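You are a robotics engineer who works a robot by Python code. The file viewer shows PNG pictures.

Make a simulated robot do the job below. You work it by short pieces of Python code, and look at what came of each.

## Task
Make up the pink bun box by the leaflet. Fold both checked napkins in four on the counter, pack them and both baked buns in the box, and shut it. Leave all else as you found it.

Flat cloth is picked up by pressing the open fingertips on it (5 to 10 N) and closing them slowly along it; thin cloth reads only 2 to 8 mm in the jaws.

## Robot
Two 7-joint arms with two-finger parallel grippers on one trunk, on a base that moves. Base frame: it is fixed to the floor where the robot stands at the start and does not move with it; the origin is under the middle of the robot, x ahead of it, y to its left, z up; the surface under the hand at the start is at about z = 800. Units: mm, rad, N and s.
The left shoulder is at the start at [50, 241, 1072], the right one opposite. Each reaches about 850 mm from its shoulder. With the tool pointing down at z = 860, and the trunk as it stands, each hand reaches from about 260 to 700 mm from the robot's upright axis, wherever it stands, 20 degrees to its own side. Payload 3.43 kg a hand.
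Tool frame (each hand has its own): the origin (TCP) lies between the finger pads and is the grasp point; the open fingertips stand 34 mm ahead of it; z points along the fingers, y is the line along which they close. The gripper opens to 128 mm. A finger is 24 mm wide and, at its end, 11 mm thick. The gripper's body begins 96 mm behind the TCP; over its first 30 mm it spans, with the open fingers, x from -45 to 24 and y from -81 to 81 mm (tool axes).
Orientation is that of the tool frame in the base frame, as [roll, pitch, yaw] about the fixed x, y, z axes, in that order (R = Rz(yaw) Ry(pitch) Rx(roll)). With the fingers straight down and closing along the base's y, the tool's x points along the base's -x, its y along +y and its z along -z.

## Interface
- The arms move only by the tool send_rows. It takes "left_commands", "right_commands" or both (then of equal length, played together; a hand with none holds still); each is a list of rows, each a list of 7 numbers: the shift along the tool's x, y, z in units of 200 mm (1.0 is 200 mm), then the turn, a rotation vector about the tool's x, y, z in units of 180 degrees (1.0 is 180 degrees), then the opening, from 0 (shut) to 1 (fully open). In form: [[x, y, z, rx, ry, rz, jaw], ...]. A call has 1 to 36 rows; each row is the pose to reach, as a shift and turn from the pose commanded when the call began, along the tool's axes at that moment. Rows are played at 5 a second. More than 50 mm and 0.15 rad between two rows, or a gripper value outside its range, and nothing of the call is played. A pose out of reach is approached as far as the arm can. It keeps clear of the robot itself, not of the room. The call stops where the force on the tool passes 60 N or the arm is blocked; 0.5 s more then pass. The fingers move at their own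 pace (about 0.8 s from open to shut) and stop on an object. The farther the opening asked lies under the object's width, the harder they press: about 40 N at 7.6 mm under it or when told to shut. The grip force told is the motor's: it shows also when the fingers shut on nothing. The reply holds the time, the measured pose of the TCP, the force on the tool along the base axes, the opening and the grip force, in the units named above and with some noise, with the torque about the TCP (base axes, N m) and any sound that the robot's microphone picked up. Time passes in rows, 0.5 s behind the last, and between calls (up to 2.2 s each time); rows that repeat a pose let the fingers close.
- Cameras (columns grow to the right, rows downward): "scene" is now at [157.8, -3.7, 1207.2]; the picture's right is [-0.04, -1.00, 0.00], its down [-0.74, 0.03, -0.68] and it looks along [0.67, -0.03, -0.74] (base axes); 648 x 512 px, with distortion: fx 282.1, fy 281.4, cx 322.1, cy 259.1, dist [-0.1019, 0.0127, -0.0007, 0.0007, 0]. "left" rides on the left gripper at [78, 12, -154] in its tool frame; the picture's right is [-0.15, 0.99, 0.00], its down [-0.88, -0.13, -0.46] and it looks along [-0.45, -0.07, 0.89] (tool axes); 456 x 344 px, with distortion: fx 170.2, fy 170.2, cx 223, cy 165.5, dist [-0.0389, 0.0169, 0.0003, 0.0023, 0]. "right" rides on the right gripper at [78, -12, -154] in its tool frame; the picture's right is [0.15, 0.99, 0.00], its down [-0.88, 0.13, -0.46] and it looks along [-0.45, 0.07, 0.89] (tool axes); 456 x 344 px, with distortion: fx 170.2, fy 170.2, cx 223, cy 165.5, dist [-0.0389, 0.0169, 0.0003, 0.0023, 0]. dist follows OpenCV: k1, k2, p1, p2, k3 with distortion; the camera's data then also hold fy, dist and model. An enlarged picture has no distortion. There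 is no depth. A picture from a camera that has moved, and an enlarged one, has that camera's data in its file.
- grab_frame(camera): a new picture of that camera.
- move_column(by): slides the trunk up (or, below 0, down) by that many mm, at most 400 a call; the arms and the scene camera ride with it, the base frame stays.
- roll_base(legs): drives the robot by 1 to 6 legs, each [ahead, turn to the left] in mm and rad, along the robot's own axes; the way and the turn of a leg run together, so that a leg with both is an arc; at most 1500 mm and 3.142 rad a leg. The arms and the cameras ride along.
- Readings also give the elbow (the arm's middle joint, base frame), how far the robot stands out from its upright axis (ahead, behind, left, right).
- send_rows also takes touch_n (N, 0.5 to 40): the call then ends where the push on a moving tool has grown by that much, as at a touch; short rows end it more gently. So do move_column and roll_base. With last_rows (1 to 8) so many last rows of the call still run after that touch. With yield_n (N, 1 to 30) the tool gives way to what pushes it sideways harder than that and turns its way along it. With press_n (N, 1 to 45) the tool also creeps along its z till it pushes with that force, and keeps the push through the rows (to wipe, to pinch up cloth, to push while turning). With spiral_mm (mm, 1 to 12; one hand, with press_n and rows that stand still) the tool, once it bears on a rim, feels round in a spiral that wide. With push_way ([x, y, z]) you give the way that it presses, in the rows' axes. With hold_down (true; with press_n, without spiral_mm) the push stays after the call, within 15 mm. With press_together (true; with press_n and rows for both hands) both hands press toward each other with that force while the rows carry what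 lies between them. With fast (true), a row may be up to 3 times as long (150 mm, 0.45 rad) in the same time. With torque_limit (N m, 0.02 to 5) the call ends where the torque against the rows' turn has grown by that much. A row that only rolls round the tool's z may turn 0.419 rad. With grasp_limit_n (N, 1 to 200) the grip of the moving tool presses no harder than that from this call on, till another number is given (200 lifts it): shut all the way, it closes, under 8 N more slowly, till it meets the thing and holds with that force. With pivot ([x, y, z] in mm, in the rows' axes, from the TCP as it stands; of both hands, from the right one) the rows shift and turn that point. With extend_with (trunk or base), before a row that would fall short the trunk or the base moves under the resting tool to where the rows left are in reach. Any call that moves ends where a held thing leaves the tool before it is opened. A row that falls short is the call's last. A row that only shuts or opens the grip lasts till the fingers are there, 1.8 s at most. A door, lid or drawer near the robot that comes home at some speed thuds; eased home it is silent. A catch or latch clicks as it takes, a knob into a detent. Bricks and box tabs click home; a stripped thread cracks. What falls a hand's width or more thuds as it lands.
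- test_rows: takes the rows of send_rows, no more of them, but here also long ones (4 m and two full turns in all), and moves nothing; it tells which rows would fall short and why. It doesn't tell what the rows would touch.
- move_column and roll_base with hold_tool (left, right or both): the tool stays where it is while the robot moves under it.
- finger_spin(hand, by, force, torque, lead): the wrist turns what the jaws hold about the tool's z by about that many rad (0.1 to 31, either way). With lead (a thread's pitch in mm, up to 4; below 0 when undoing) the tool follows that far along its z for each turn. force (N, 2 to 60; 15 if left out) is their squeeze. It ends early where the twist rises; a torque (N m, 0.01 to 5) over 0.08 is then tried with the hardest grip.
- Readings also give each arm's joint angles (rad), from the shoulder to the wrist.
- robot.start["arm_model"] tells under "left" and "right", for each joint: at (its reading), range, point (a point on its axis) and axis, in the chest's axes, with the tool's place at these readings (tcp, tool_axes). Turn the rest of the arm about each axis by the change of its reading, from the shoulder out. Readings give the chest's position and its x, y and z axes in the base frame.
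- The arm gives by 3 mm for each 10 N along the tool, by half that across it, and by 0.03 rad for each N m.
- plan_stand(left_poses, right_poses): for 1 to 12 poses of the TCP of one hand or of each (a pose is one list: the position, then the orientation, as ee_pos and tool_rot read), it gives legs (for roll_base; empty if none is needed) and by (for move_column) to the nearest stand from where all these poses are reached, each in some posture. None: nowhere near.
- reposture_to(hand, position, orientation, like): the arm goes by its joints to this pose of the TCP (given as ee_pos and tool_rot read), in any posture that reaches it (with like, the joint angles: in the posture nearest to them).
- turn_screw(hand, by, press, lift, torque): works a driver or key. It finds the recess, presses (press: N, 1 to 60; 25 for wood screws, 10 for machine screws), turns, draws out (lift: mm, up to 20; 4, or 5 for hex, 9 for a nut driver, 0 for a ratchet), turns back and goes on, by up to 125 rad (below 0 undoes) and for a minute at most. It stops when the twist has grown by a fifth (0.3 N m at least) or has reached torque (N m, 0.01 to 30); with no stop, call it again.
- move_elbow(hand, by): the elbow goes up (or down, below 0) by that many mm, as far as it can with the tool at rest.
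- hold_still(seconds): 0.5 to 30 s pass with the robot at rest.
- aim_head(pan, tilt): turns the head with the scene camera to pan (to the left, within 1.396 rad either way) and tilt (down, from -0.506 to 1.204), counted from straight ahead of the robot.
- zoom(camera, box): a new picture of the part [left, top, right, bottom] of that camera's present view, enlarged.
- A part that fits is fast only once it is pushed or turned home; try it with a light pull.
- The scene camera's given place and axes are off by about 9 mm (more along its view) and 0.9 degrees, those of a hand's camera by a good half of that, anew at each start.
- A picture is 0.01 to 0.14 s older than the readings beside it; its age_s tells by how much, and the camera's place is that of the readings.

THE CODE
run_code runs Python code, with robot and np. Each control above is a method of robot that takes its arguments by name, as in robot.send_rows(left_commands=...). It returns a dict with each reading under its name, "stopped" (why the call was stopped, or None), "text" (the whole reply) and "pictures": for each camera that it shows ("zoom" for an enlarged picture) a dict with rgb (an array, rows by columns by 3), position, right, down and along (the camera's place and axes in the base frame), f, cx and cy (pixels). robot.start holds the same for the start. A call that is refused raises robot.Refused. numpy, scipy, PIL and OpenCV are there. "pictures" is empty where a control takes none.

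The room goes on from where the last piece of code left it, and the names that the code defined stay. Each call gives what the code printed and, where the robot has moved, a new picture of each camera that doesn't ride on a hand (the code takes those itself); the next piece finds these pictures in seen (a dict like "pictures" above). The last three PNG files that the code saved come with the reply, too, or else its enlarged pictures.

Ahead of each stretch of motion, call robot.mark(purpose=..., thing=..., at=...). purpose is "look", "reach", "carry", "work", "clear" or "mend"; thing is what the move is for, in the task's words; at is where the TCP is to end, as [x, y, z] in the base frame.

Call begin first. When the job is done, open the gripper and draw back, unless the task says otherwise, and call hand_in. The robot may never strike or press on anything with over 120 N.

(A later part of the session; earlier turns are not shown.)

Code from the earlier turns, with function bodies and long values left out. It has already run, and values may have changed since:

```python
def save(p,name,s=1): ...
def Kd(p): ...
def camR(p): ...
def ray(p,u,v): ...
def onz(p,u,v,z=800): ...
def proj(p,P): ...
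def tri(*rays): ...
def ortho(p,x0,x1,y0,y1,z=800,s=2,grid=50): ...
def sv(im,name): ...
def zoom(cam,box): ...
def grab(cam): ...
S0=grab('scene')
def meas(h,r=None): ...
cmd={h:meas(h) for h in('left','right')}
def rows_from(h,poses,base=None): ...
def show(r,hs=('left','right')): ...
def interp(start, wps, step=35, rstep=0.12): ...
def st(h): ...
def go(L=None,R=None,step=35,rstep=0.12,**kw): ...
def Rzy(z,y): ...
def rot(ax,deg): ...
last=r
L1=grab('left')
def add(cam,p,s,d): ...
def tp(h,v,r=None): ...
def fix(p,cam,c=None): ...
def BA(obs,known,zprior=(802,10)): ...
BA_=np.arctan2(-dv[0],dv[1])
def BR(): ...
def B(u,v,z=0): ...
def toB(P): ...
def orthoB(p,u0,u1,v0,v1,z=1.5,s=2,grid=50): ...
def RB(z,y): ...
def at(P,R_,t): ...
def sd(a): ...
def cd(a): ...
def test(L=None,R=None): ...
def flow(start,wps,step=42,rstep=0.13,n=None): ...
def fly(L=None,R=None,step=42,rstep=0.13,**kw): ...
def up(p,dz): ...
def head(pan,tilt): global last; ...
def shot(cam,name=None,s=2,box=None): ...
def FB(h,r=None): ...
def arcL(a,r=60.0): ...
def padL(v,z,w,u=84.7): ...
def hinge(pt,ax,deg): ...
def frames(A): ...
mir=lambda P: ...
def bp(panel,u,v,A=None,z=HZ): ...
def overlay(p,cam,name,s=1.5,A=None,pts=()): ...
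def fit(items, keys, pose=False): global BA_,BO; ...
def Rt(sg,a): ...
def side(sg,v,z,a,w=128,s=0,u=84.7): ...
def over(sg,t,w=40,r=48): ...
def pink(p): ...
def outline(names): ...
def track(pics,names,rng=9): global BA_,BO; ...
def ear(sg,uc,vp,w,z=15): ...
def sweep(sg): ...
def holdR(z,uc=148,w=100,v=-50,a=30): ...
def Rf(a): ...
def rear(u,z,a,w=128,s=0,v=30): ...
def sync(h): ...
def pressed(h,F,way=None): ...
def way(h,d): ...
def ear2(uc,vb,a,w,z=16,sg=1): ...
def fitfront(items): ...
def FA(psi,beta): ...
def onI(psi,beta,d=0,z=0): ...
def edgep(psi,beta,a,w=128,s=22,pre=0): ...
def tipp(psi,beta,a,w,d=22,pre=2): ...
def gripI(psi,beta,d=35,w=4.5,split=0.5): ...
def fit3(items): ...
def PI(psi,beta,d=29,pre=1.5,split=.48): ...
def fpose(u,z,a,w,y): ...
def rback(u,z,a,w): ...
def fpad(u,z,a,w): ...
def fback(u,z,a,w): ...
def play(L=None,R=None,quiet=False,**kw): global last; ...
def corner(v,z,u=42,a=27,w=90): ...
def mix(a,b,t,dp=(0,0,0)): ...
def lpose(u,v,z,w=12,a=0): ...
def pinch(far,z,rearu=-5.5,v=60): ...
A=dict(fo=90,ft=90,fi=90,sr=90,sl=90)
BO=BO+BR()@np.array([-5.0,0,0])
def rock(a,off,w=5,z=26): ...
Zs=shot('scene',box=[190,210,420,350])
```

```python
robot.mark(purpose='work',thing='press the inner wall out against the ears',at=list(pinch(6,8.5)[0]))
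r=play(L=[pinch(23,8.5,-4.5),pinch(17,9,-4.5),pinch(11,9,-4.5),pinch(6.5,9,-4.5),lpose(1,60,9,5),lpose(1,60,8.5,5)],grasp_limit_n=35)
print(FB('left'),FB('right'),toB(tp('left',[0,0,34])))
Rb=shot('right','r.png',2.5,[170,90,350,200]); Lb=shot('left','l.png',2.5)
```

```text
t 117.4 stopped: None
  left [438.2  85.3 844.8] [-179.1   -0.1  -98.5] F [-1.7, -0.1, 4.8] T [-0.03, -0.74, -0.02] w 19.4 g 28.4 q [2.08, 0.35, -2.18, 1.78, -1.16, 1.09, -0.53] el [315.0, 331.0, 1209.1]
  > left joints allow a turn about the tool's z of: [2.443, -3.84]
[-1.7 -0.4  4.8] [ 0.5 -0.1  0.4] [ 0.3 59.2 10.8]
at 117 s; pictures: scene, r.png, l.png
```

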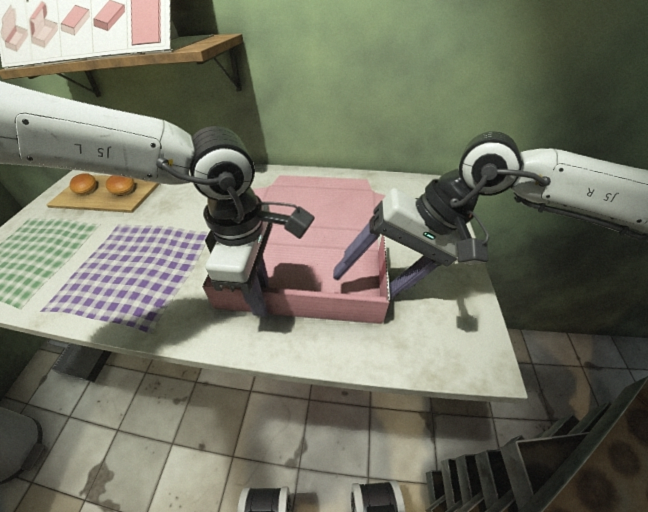

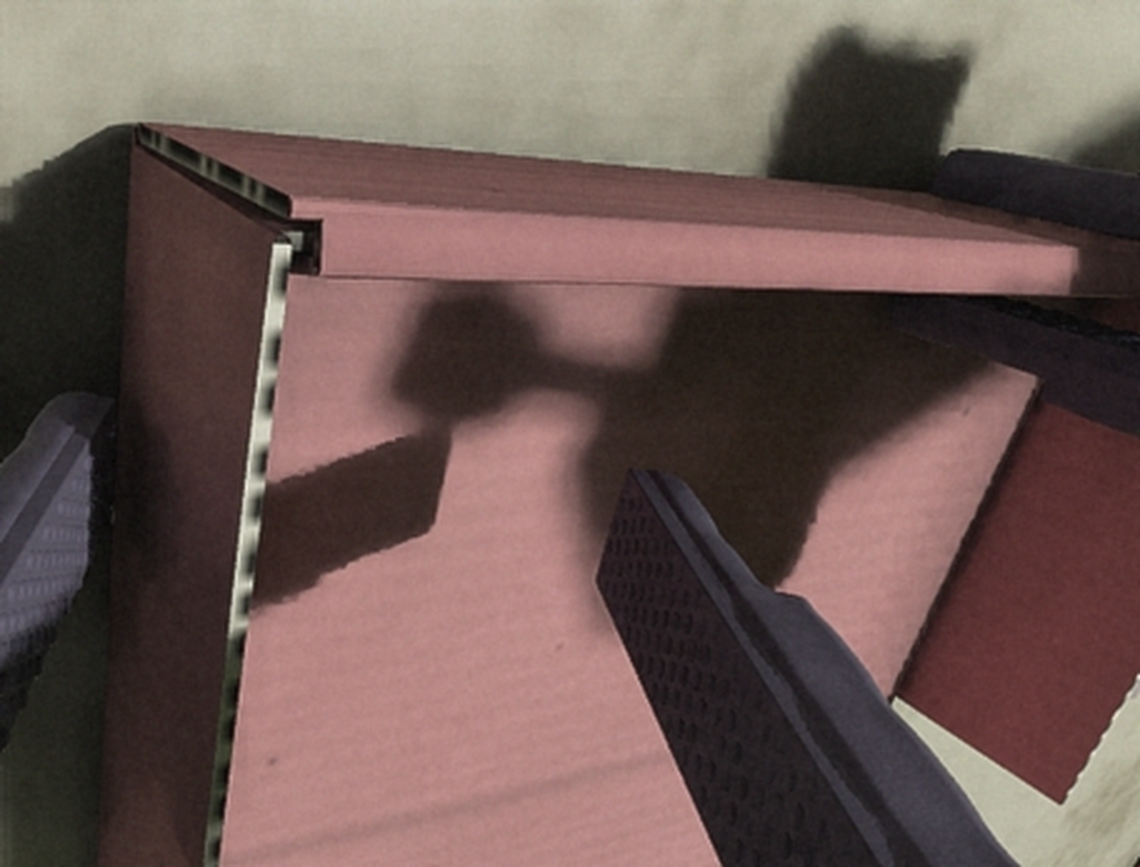

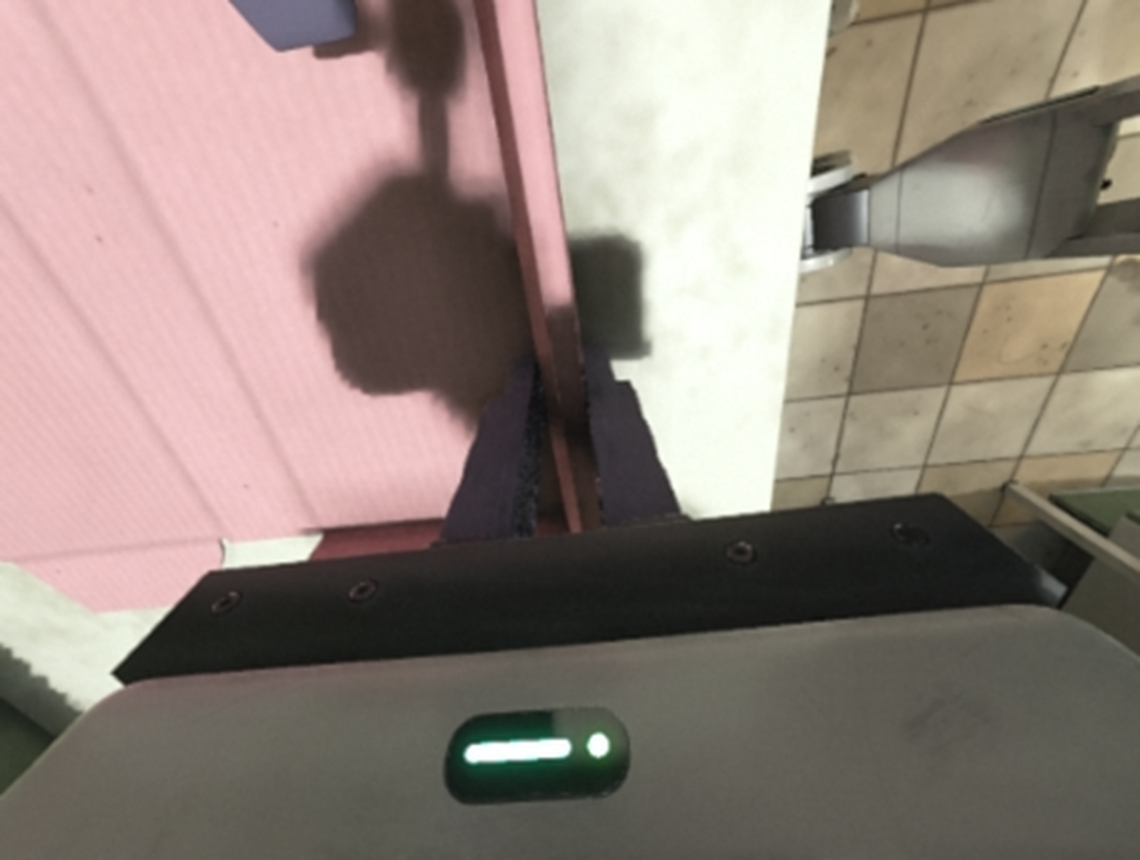

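```python
BO=BO+BR()@np.array([-5.0,0,0])
r=play(L=[lpose(6,60,9,24),lpose(7.5,61,7,25),lpose(7.5,63,6,25),lpose(7.5,63,7,25)],grasp_limit_n=200)
print(FB('left'),FB('right'),toB(tp('left',[0,0,34])))
r=play(L=[lpose(4.5,63,7.5,16),lpose(2,63,7.5,8),lpose(1,63,7.5,0),lpose(1,63,7,0)])
print(FB('left'),FB('right'),toB(tp('left',[0,0,34])))
Rb=shot('right','r.png',2.5,[170,90,350,200]); Lb=shot('left','l.png',2.5)
```

```text
t 119.2 stopped: None
  left [440.6  88.5 842. ] [180.   -0.3 -98.5] F [-1.5, 1.7, 0.4] T [-0.27, -0.47, 0.01] w 24.6 g 2.4 q [2.06, 0.35, -2.18, 1.76, -1.15, 1.1, -0.56] el [317.0, 332.0, 1205.0]
  > left joints allow a turn about the tool's z of: [2.443, -3.84]
[-1.7  1.5  0.4] [-0.1 -0.1  0.9] [ 6.7 62.6  8. ]
t 121.3 stopped: None
  left [434.   89.2 841.9] [-179.6    0.1  -98.6] F [-1.9, 2.1, 0.4] T [-0.3, -0.45, 0.04] w 9.2 g 40.3 q [2.08, 0.36, -2.18, 1.8, -1.16, 1.09, -0.53] el [315.0, 334.0, 1208.0]
  > left joints allow a turn about the tool's z of: [2.443, -3.84]
[-2.2  1.8  0.4] [ 0.1 -0.1  0.9] [ 0.3 62.6  7.9]
at 121 s; pictures: scene, r.png, l.png
```

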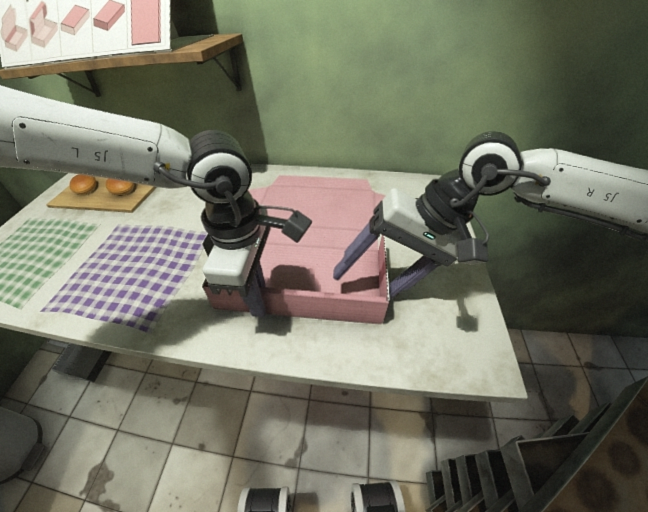

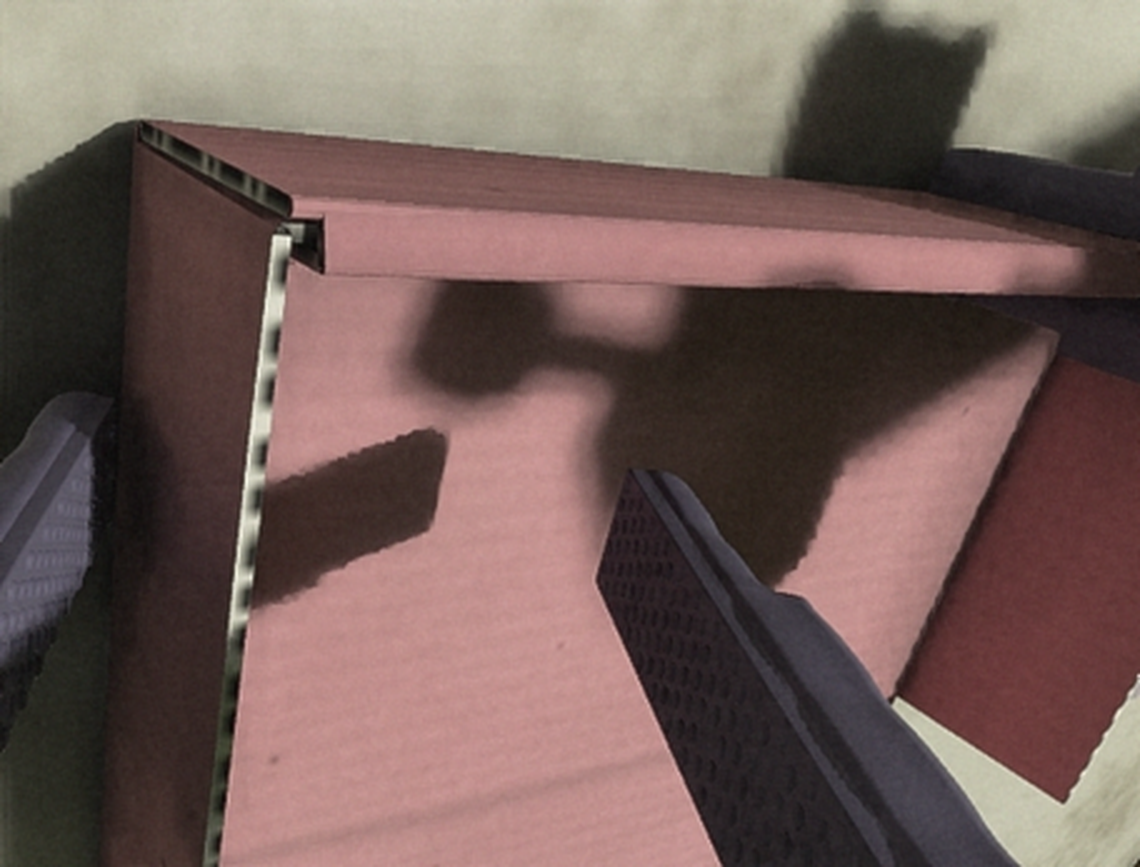

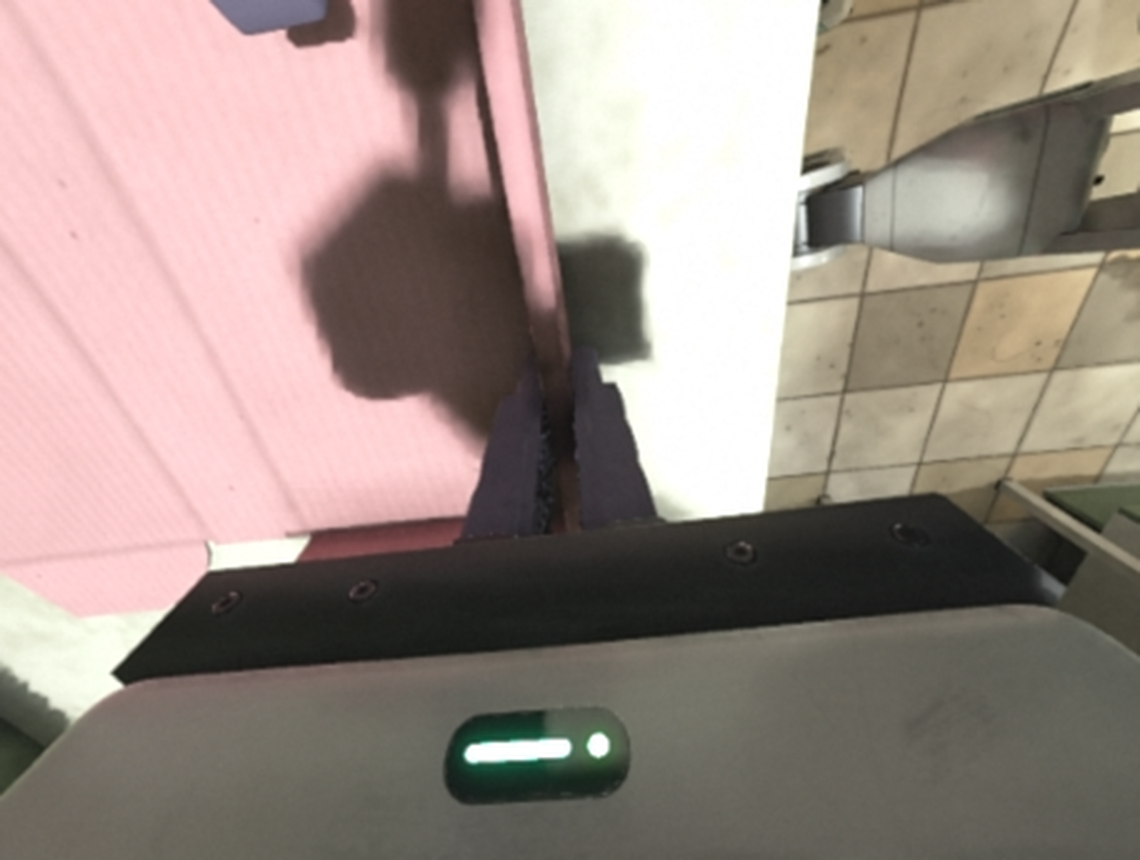

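```python
print(last['text'][-300:])
robot.mark(purpose='reach',thing='top of the double front wall',at=list(corner(155,36,u=5)[0]))
r=play(R=flow(st('right'),[corner(154,22,u=52),corner(156,40,u=35),corner(156,40,u=10),corner(156,34,u=5)],step=20))
r=play(L=[lpose(1,63,7,0)],grasp_limit_n=10)
robot.mark(purpose='work',thing='press the tabs into their slots',at=list(corner(156,24,u=5)[0]))
r=play(R=[corner(156,z,u=5) for z in(30,27,24,21,18,15,12,10)],touch_n=22)
print(toB(tp('right',[0,45,34])),FB('right'),FB('left'),last['left_width'],last['left_finger_force'])
Lb=shot('left','l.png',2.5,[120,0,280,160])
```

```text
the tool's z of: [2.443, -3.84]
trunk travel left (down, up): [-245.0, 156.0]
robot x, y, heading: [-1.6, 0.1, -0.003]
stands out: [500.0, 280.0, 400.0, 520.0]
chest position: [-0.1, -0.0, 1074.3]
chest axes: [[1.0, 0.0, 0.0002], [0.0, 1.0, 0.0], [-0.0002, 0.0, 1.0]]
head pan, tilt: [-0.051, 0.829]
t 122.8 stopped: None
  right [ 410.  -102.9  884.4] [152.9   0.2 171.2] F [4.5, -1.1, 1.6] T [0.02, 0.65, 0.31] w 91.1 g 0.0 q [1.66, 0.92, -1.6, 2.07, -1.38, 1.12, -1.86] el [253.0, -475.0, 1091.0]
  > right joints allow a turn about the tool's z of: [5.236, -1.047]
t 123.5 stopped: None
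  left [434.2  89.1 841.3] [-180.     0.1  -98.5] F [-1.1, 0.7, 0.2] T [-0.1, -0.18, 0.03] w 8.8 g 12.8 q [2.07, 0.35, -2.18, 1.79, -1.15, 1.1, -0.53] el [316.0, 333.0, 1207.0]
  > left joints allow a turn about the tool's z of: [2.443, -3.84]
  [ right off by [ 1.3  0.3 13.6] 0.051 rad]
t 125.7 stopped: stopped in row 8 (right hand): the force on the tool changed by as much as was asked; the commanded pose now lies on the row's line, as far along as the tool got
  right [ 411.1 -103.1  874.3] [150.1   0.6 171.4] F [0.5, -0.7, 2.3] T [-0.16, 0.07, -0.2] w 91.1 g 0.4 q [1.61, 0.95, -1.6, 2.08, -1.4, 1.06, -1.9] el [246.0, -482.0, 1081.0]
  > right joints allow a turn about the tool's z of: [4.887, -1.047]
  > stopped in row 8 (right hand): the force on the tool changed by as much as was asked; the commanded pose now lies on the row's line, as far along as the tool got
[  6.4 -75.1  67.2] [ 0.6 -0.6  2.3] [-2.6  1.   2.1] 9.0 11.3
at 126 s; pictures: scene, l.png
```

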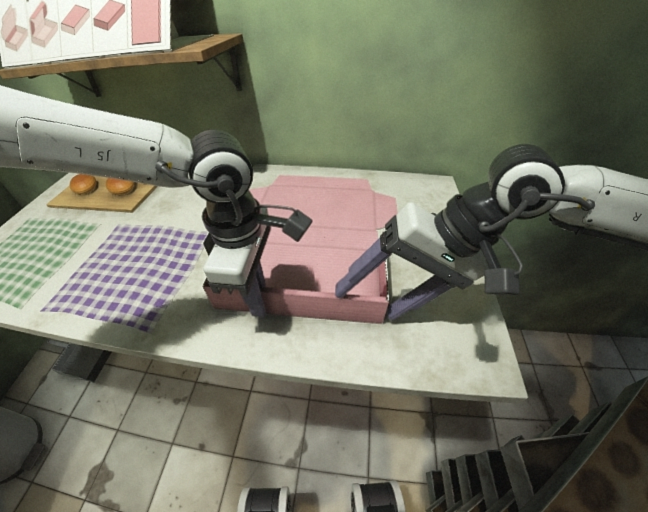

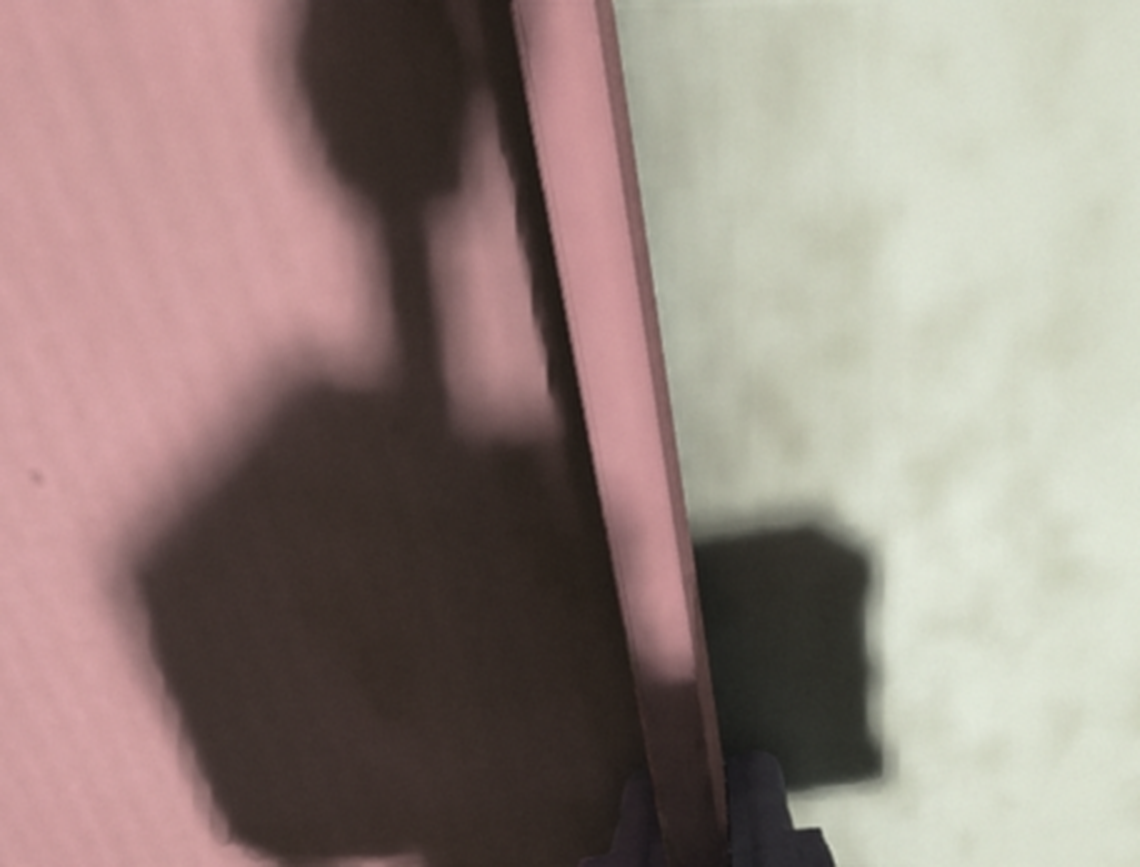

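```python
print(last['text']); print([k for k in last.keys()])
Za=shot('scene',box=[350,275,410,335]); overlay(Za,'scene','z0.png',1.5,A)
Zb=shot('scene',box=[190,262,250,322]); overlay(Zb,'scene','z.png',1.5,A)
Rb=shot('right','r.png',2.5,[170,110,300,210])
```

```text
time_s: 125.7
left_ee_pos: [434.6, 89.3, 840.9]
left_tool_rot: [3.14, 0.002, -1.719]
left_force: [-2.4, 1.4, 2.1]
left_ft_torque: [-0.15, -0.24, 0.02]
left_width: 9.0
left_finger_force: 11.3
left_joint angles: [2.07, 0.353, -2.18, 1.784, -1.152, 1.101, -0.538]
left_elbow: [316.0, 333.0, 1206.0]
right_ee_pos: [411.1, -103.1, 874.3]
right_tool_rot: [2.62, 0.01, 2.991]
right_force: [0.5, -0.7, 2.3]
right_ft_torque: [-0.16, 0.07, -0.2]
right_width: 91.1
right_finger_force: 0.4
right_joint angles: [1.609, 0.953, -1.599, 2.084, -1.398, 1.063, -1.904]
right_elbow: [246.0, -482.0, 1081.0]
right joints allow a turn about the tool's z of: [4.887, -1.047]
trunk travel left (down, up): [-246.0, 155.0]
robot x, y, heading: [-1.6, 0.2, -0.003]
stands out: [500.0, 280.0, 400.0, 540.0]
chest position: [-0.2, 0.1, 1074.1]
chest axes: [[1.0, 0.0002, 0.0003], [-0.0002, 1.0, -0.0001], [-0.0003, 0.0001, 1.0]]
head pan, tilt: [-0.051, 0.829]
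stopped in row 8 (right hand): the force on the tool changed by as much as was asked; the commanded pose now lies on the row's line, as far along as the tool got
['stopped', 'text', 'time_s', 'left_ee_pos', 'left_tool_rot', 'left_force', 'left_ft_torque', 'left_width', 'left_finger_force', 'left_joint angles', 'left_elbow', 'right_ee_pos', 'right_tool_rot', 'right_force', 'right_ft_torque', 'right_width', 'right_finger_force', 'right_joint angles', 'right_elbow', "right joints allow a turn about the tool's z of", 'trunk travel left (down, up)', 'robot x, y, heading', 'stands out', 'chest position', 'chest axes', 'head pan, tilt', 'stopped in row 8 (right hand)', 'pictures']
at 126 s; pictures: z0.png, z.png, r.png
```

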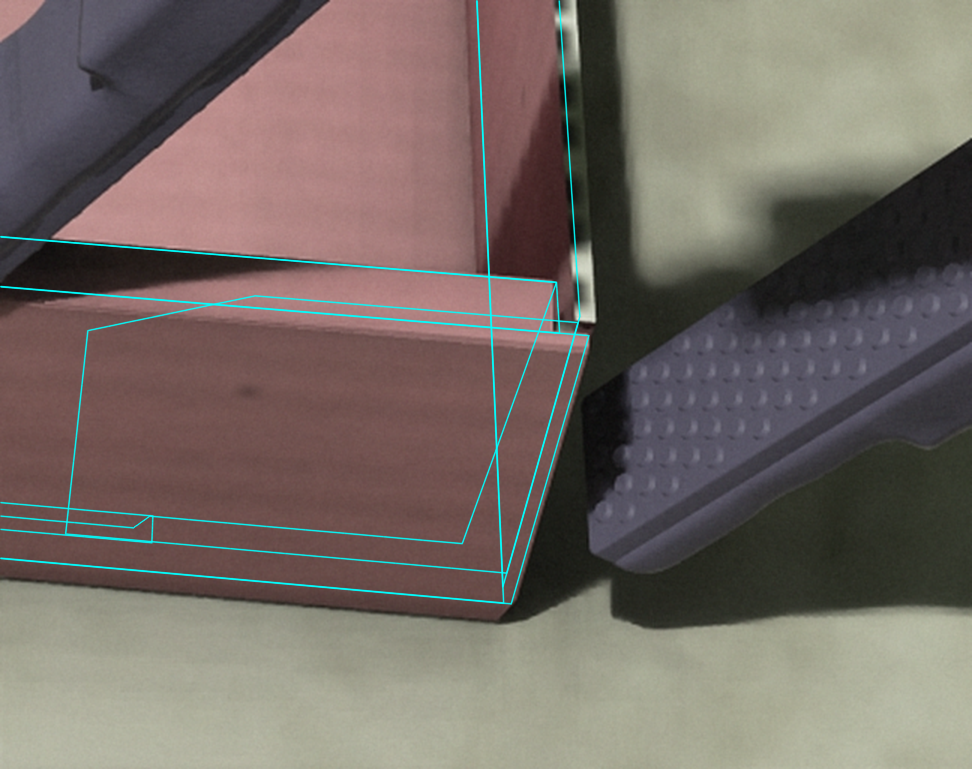

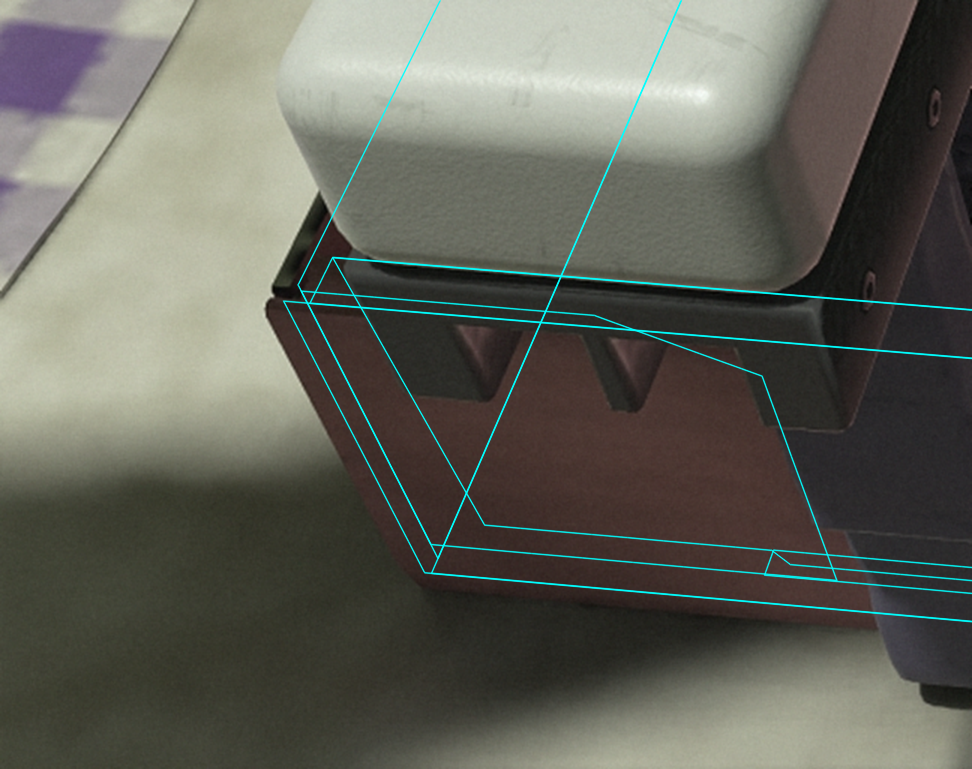

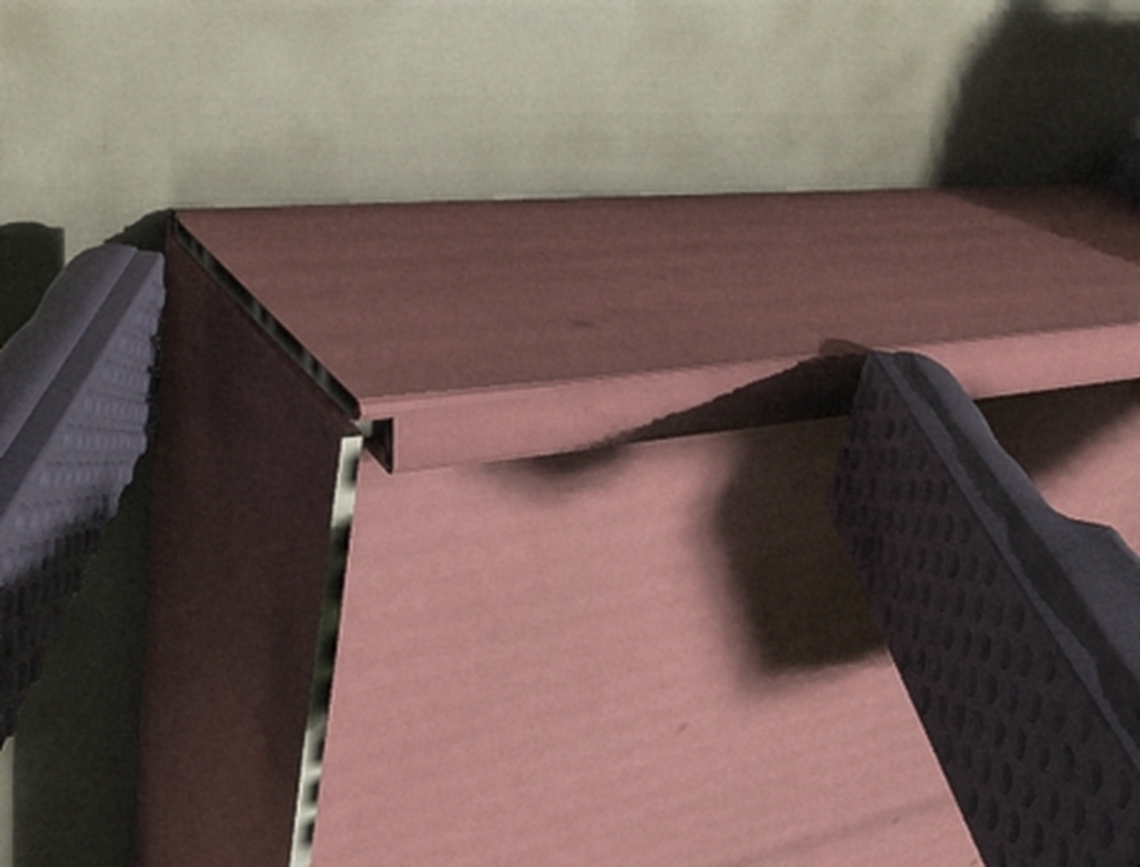

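```python
LOG=[]
_show=show
def show(r,hs=('left','right')):
    LOG.append(r['text']); _show(r,hs)
def lean(a,w=0,z=7):
    R_=rot([0,-1,0],a); q=np.array([1,63,62.])+R_@np.array([0,0,z-62]); return lpose(q[0],63,q[2],w,a)
p,R_=cmd['right']
r=play(R=[(p,R_,90)]*2,press_n=14,hold_down=True,push_way=way('right',[0,0,-1])); print(toB(tp('right',[0,45,34])))
robot.mark(purpose='work',thing='press the inner wall out against the ears',at=list(lean(-4)[0]))
r=play(L=[lean(-1.5),lean(-3),lean(-4),lean(-4)],grasp_limit_n=18)
print(r['text']); print(toB(tp('right',[0,45,34])),toB(tp('left',[0,0,34])))
```

```text
t 126.5 stopped: None
  right [ 411.1 -103.4  873. ] [149.5   0.9 171.4] F [-1.0, -0.3, 11.1] T [0.27, -0.05, -0.03] w 91.5 g 2.3 q [1.6, 0.96, -1.6, 2.09, -1.4, 1.05, -1.91] el [244.0, -484.0, 1079.0]
  > right joints allow a turn about the tool's z of: [4.887, -1.047]
[  6.4 -75.3  66.6]
t 127.3 stopped: None
  left [434.9  89.2 840.8] [178.1   0.1 -98.5] F [1.4, 1.0, -0.2] T [-0.04, -1.41, 0.03] w 9.7 g 17.7 q [2.05, 0.35, -2.17, 1.75, -1.12, 1.13, -0.57] el [319.0, 331.0, 1202.0]
  > left joints allow a turn about the tool's z of: [2.443, -3.84]
time_s: 127.3
left_ee_pos: [434.9, 89.2, 840.8]
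left_tool_rot: [3.109, 0.002, -1.719]
left_force: [1.4, 1.0, -0.2]
left_ft_torque: [-0.04, -1.41, 0.03]
left_width: 9.7
left_finger_force: 17.7
left_joint angles: [2.053, 0.347, -2.171, 1.749, -1.124, 1.131, -0.569]
left_elbow: [319.0, 331.0, 1202.0]
right_ee_pos: [411.7, -103.5, 872.3]
right_tool_rot: [2.602, 0.016, 2.993]
right_force: [-1.9, -1.7, 13.1]
right_still pressing with: 14
right_ft_torque: [0.46, -0.09, -0.04]
right_width: 91.5
right_finger_force: 2.6
right_joint angles: [1.593, 0.965, -1.597, 2.087, -1.401, 1.04, -1.92]
right_elbow: [243.0, -485.0, 1078.0]
left joints allow a turn about the tool's z of: [2.443, -3.84]
trunk travel left (down, up): [-246.0, 155.0]
robot x, y, heading: [-1.6, 0.1, -0.003]
stands out: [510.0, 280.0, 400.0, 540.0]
chest position: [-0.5, -0.0, 1074.3]
chest axes: [[1.0, 0.0, 0.0007], [0.0, 1.0, 0.0], [-0.0007, 0.0, 1.0]]
head pan, tilt: [-0.051, 0.829]
[  7.  -75.3  66.3] [-0.2 62.7  6.8]
at 127 s; pictures: scene
```

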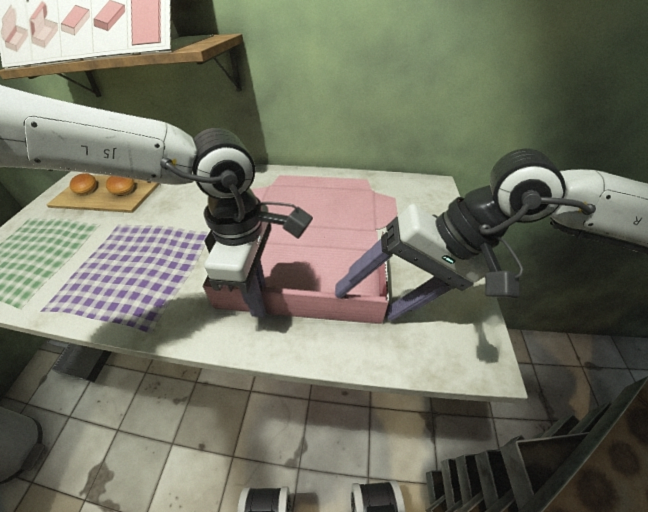

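```python
pressed('right',14,[0,0,-1])
robot.mark(purpose='work',thing='check that the tabs hold',at=list(lpose(1,63,8,20)[0]))
r=play(L=[lean(-2),lean(0),lean(0)],R=[corner(157,28,u=6),corner(158,36,u=6),corner(158,40,u=6)])
r=play(L=[lpose(3,63,8,16),lpose(5,63,8,22)],grasp_limit_n=200)
sync('right')
Lb=shot('left','l.png',2.5,[140,40,300,200]); Rb=shot('right','r.png',2.5,[170,90,350,200])
```

```text
t 128.4 stopped: None
  left [434.6  89.4 840.9] [180.    0.1 -98.6] F [-0.4, 2.8, -0.6] T [-0.4, -0.1, 0.01] w 9.0 g 15.4 q [2.07, 0.36, -2.18, 1.79, -1.16, 1.1, -0.53] el [316.0, 334.0, 1206.0]
  right [ 410.2 -104.4  891.7] [154.6  -0.3 171.2] F [0.8, -1.8, -0.3] T [0.12, 0.03, -0.24] w 91.1 g 0.0 q [1.67, 0.9, -1.58, 2.06, -1.36, 1.18, -1.85] el [258.0, -471.0, 1094.0]
  > left joints allow a turn about the tool's z of: [2.443, -3.84]
  > right joints allow a turn about the tool's z of: [5.236, -1.047]
t 129.5 stopped: None
  left [438.5  88.4 841.3] [180.    0.  -98.6] F [-0.1, 2.1, -0.5] T [-0.38, 0.02, 0.04] w 22.0 g 0.1 q [2.06, 0.35, -2.17, 1.77, -1.16, 1.11, -0.55] el [317.0, 332.0, 1204.0]
  > left joints allow a turn about the tool's z of: [2.443, -3.84]
at 130 s; pictures: scene, l.png, r.png
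```

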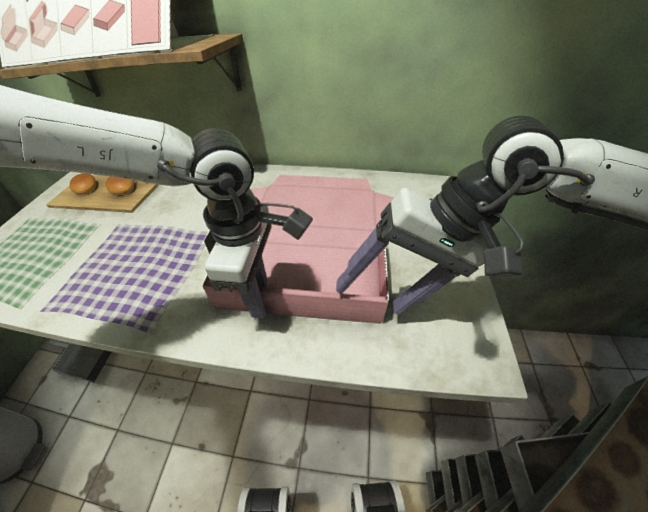

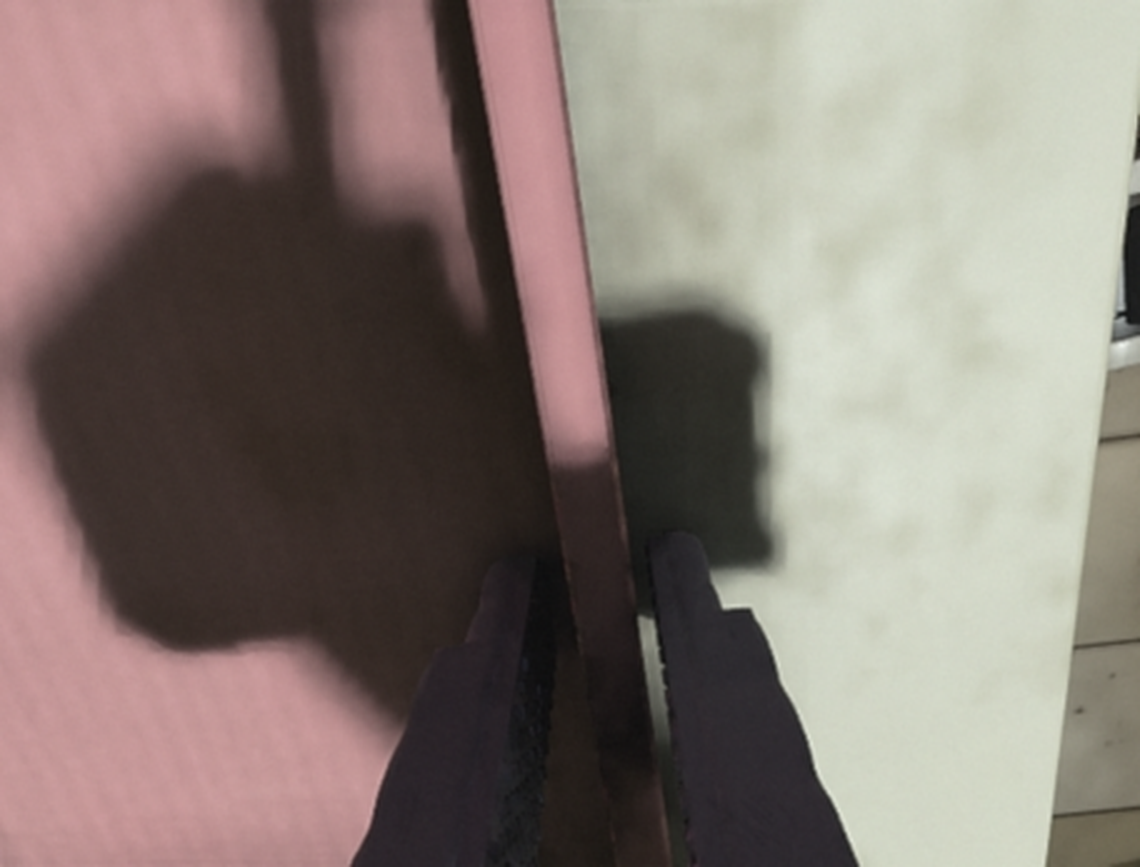

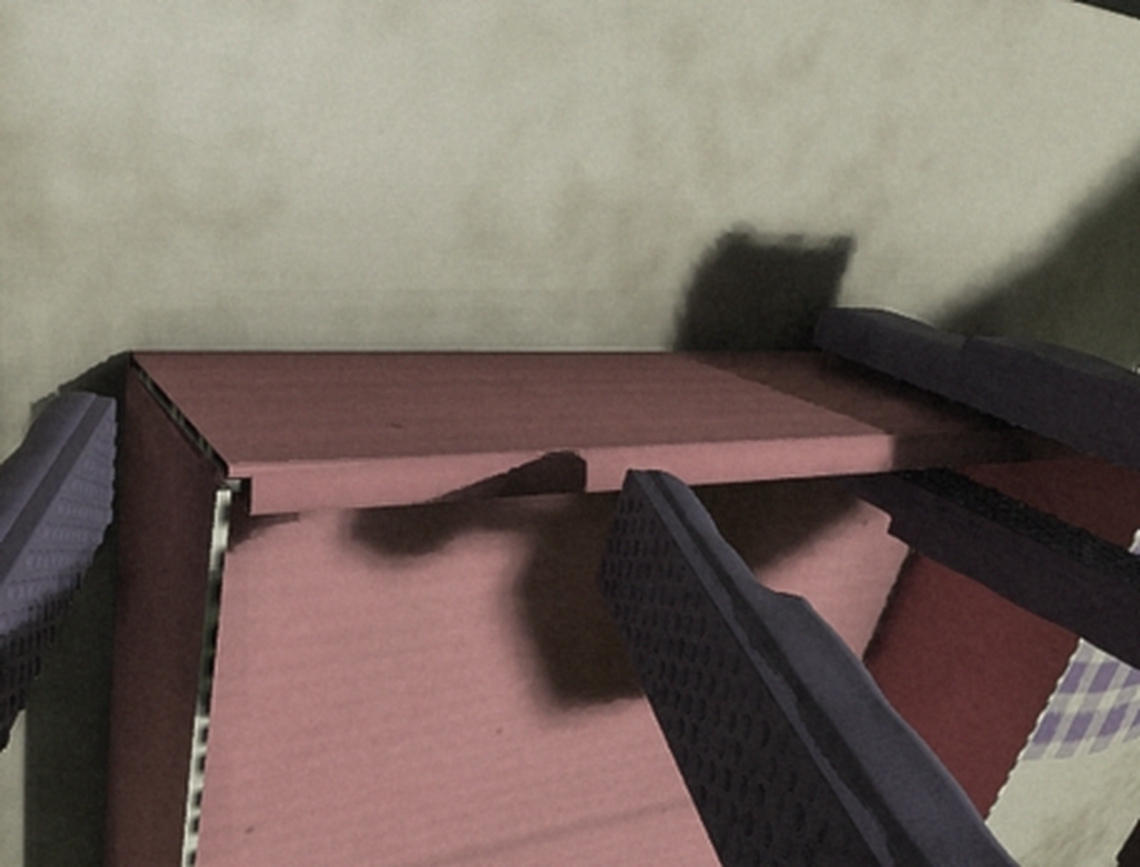

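```python
TA=-9.84
def T(u,v,z=0): return rot([0,0,1],TA)@np.array([u,v,0.])+[0,0,800+z]
def toT(P): return rot([0,0,1],-TA)@(np.array(P,float)-[0,0,800])
def orthoT(p,u0,u1,v0,v1,z=0,s=2,grid=50):
    global BO,BA_
    k=(BO,BA_); BO,BA_=np.array([0,0,800.]),np.radians(TA)
    im=orthoB(p,u0,u1,v0,v1,z,s,grid); BO,BA_=k; return im
sv(orthoT(fix(L1,'left'),-500,900,-800,1500,z=-800,s=0.55,grid=100),'o0.png')
sv(orthoT(fix(S0,'scene'),-100,900,-900,1400,z=-800,s=0.55,grid=100),'o1.png')
# shelf corners from two head poses are too close for stereo: use the wall plane and the hand cameras
Sn=shot('scene','s.png',2)
print('box centre T',toT(B(85,0,0)))
```

```text
box centre T [498.6 101.3   0. ]
at 130 s; pictures: o0.png, o1.png, s.png
```

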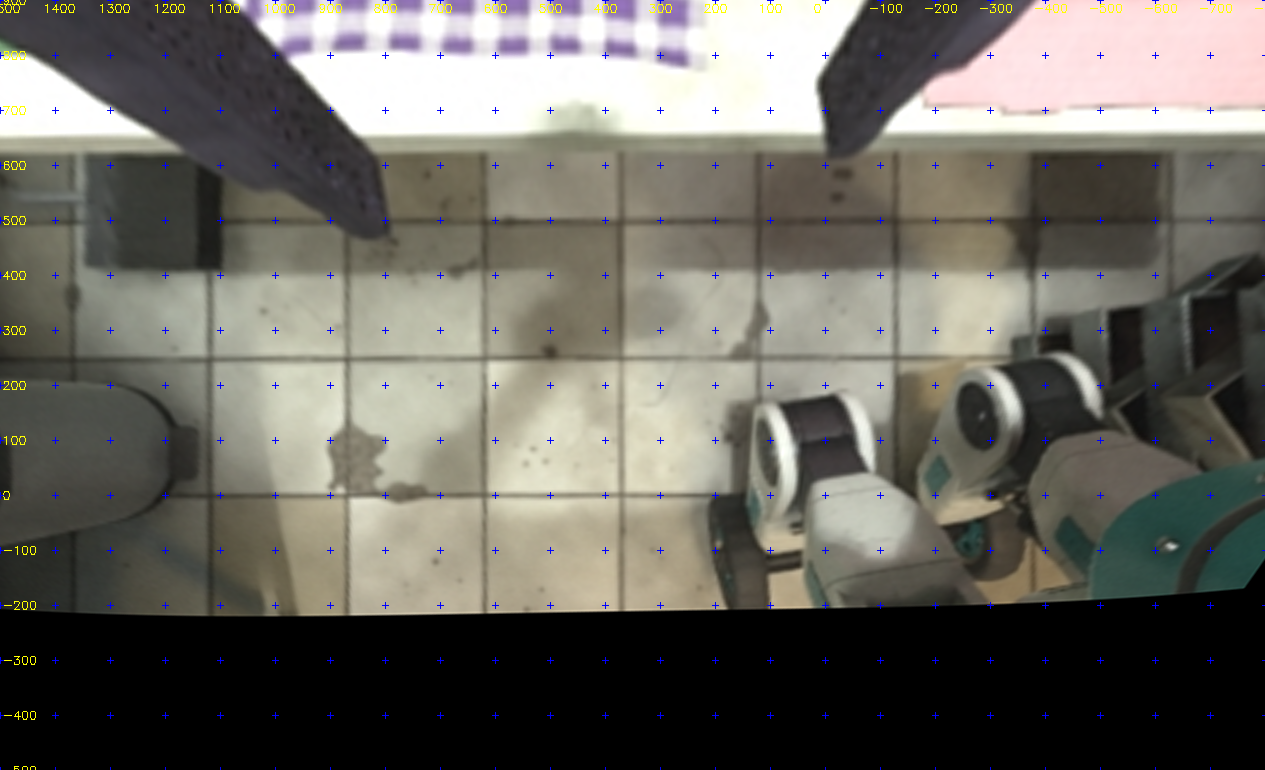

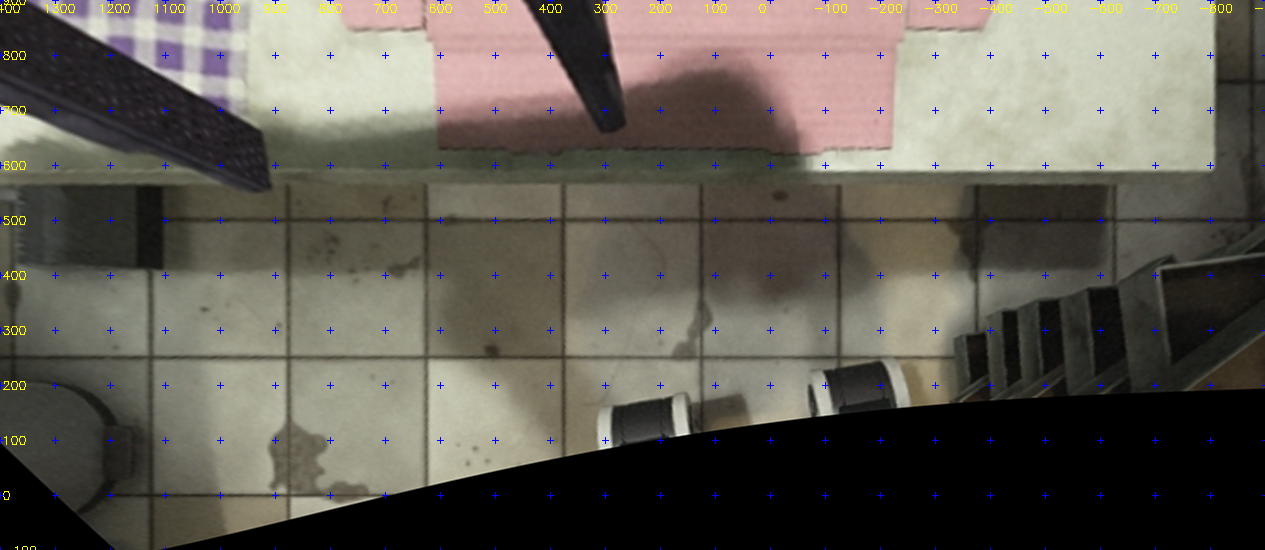

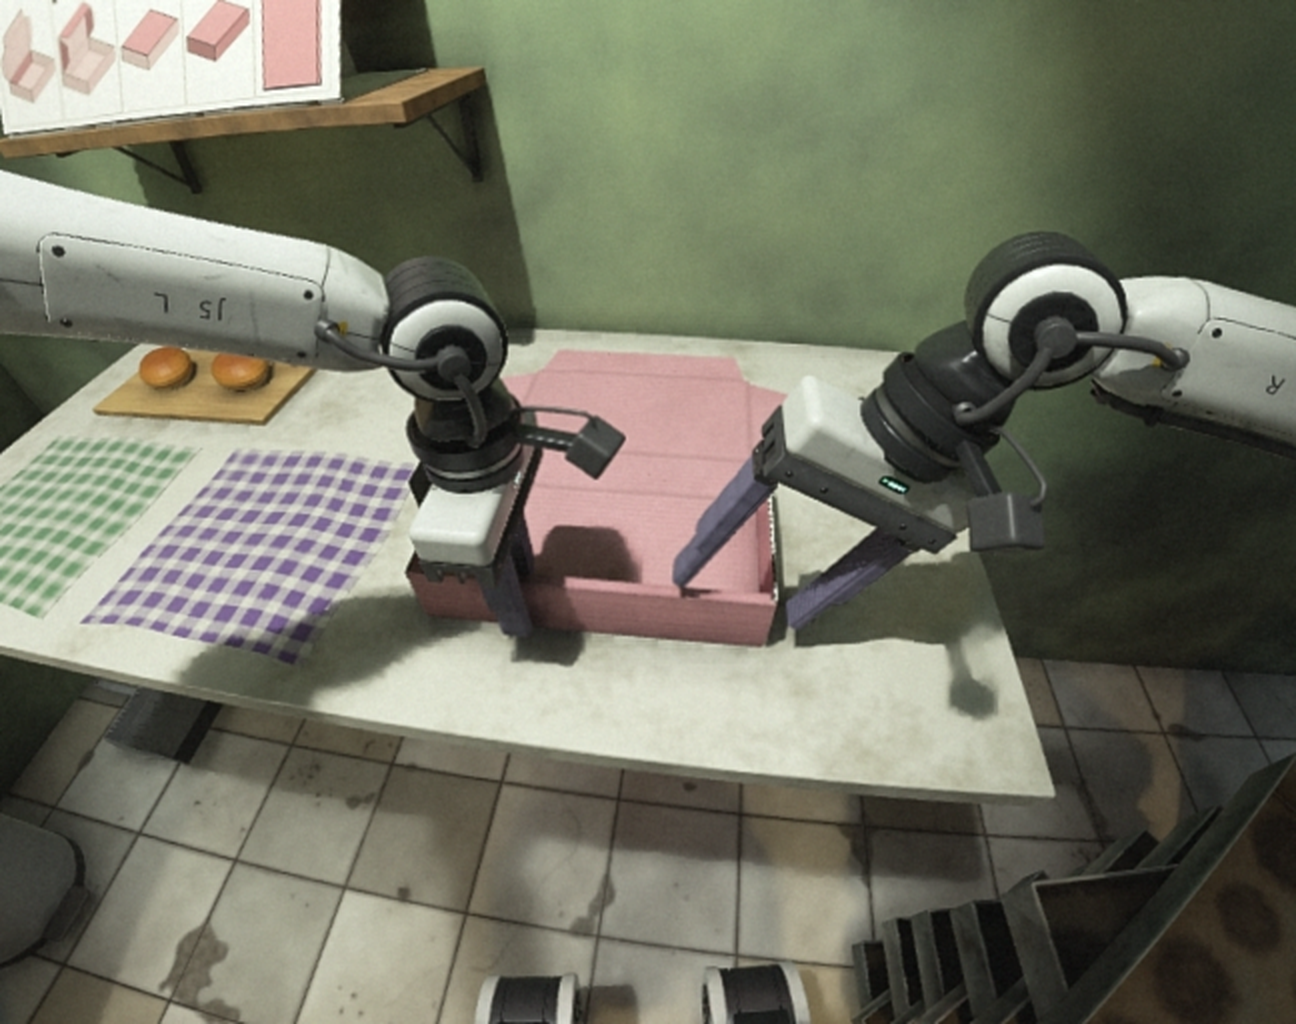

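```python
STD={'ee_pos','tool_rot','force','ft_torque','width','finger_force','joint angles','elbow'}
def show(r,hs=('left','right')):
    LOG.append(r['text']); _show(r,hs)
    for l in r['text'].split('\n'):
        if l.startswith(('left_','right_')) and l.split(':')[0].split('_',1)[1] not in STD: print('  >>',l)
robot.mark(purpose='clear',thing='pink bun box',at=list(lpose(85,50,95,50)[0]))
r=fly(L=[lpose(5,63,45,30),lpose(20,60,85,40),lpose(85,50,95,50)],R=[corner(175,60,u=6),corner(210,95,u=0,a=15)])
Lb=shot('left','l.png',2.5); La=shot('left','l1.png',2.5,[240,0,370,110]); Lc=shot('left','l2.png',2.5,[250,100,380,210])
```

```text
t 131.2 stopped: None
  left [515.8  63.9 928.1] [179.9  -0.1 -98.6] F [-0.3, 1.6, -0.8] T [-0.45, -0.05, 0.09] w 51.0 g 0.1 q [2.06, 0.22, -2.05, 1.32, -1.0, 1.38, -0.79] el [325.0, 291.0, 1212.0]
  right [ 398.3 -146.   939.4] [165.2  -0.1 171.4] F [1.5, -0.2, -0.8] T [0.01, 0.34, -0.11] w 91.1 g 0.0 q [1.81, 0.9, -1.54, 2.04, -1.27, 1.44, -1.83] el [253.0, -471.0, 1126.0]
  > left joints allow a turn about the tool's z of: [2.269, -4.014]
  > right joints allow a turn about the tool's z of: [5.236, -1.222]
at 131 s; pictures: scene, l.png, l1.png, l2.png
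```

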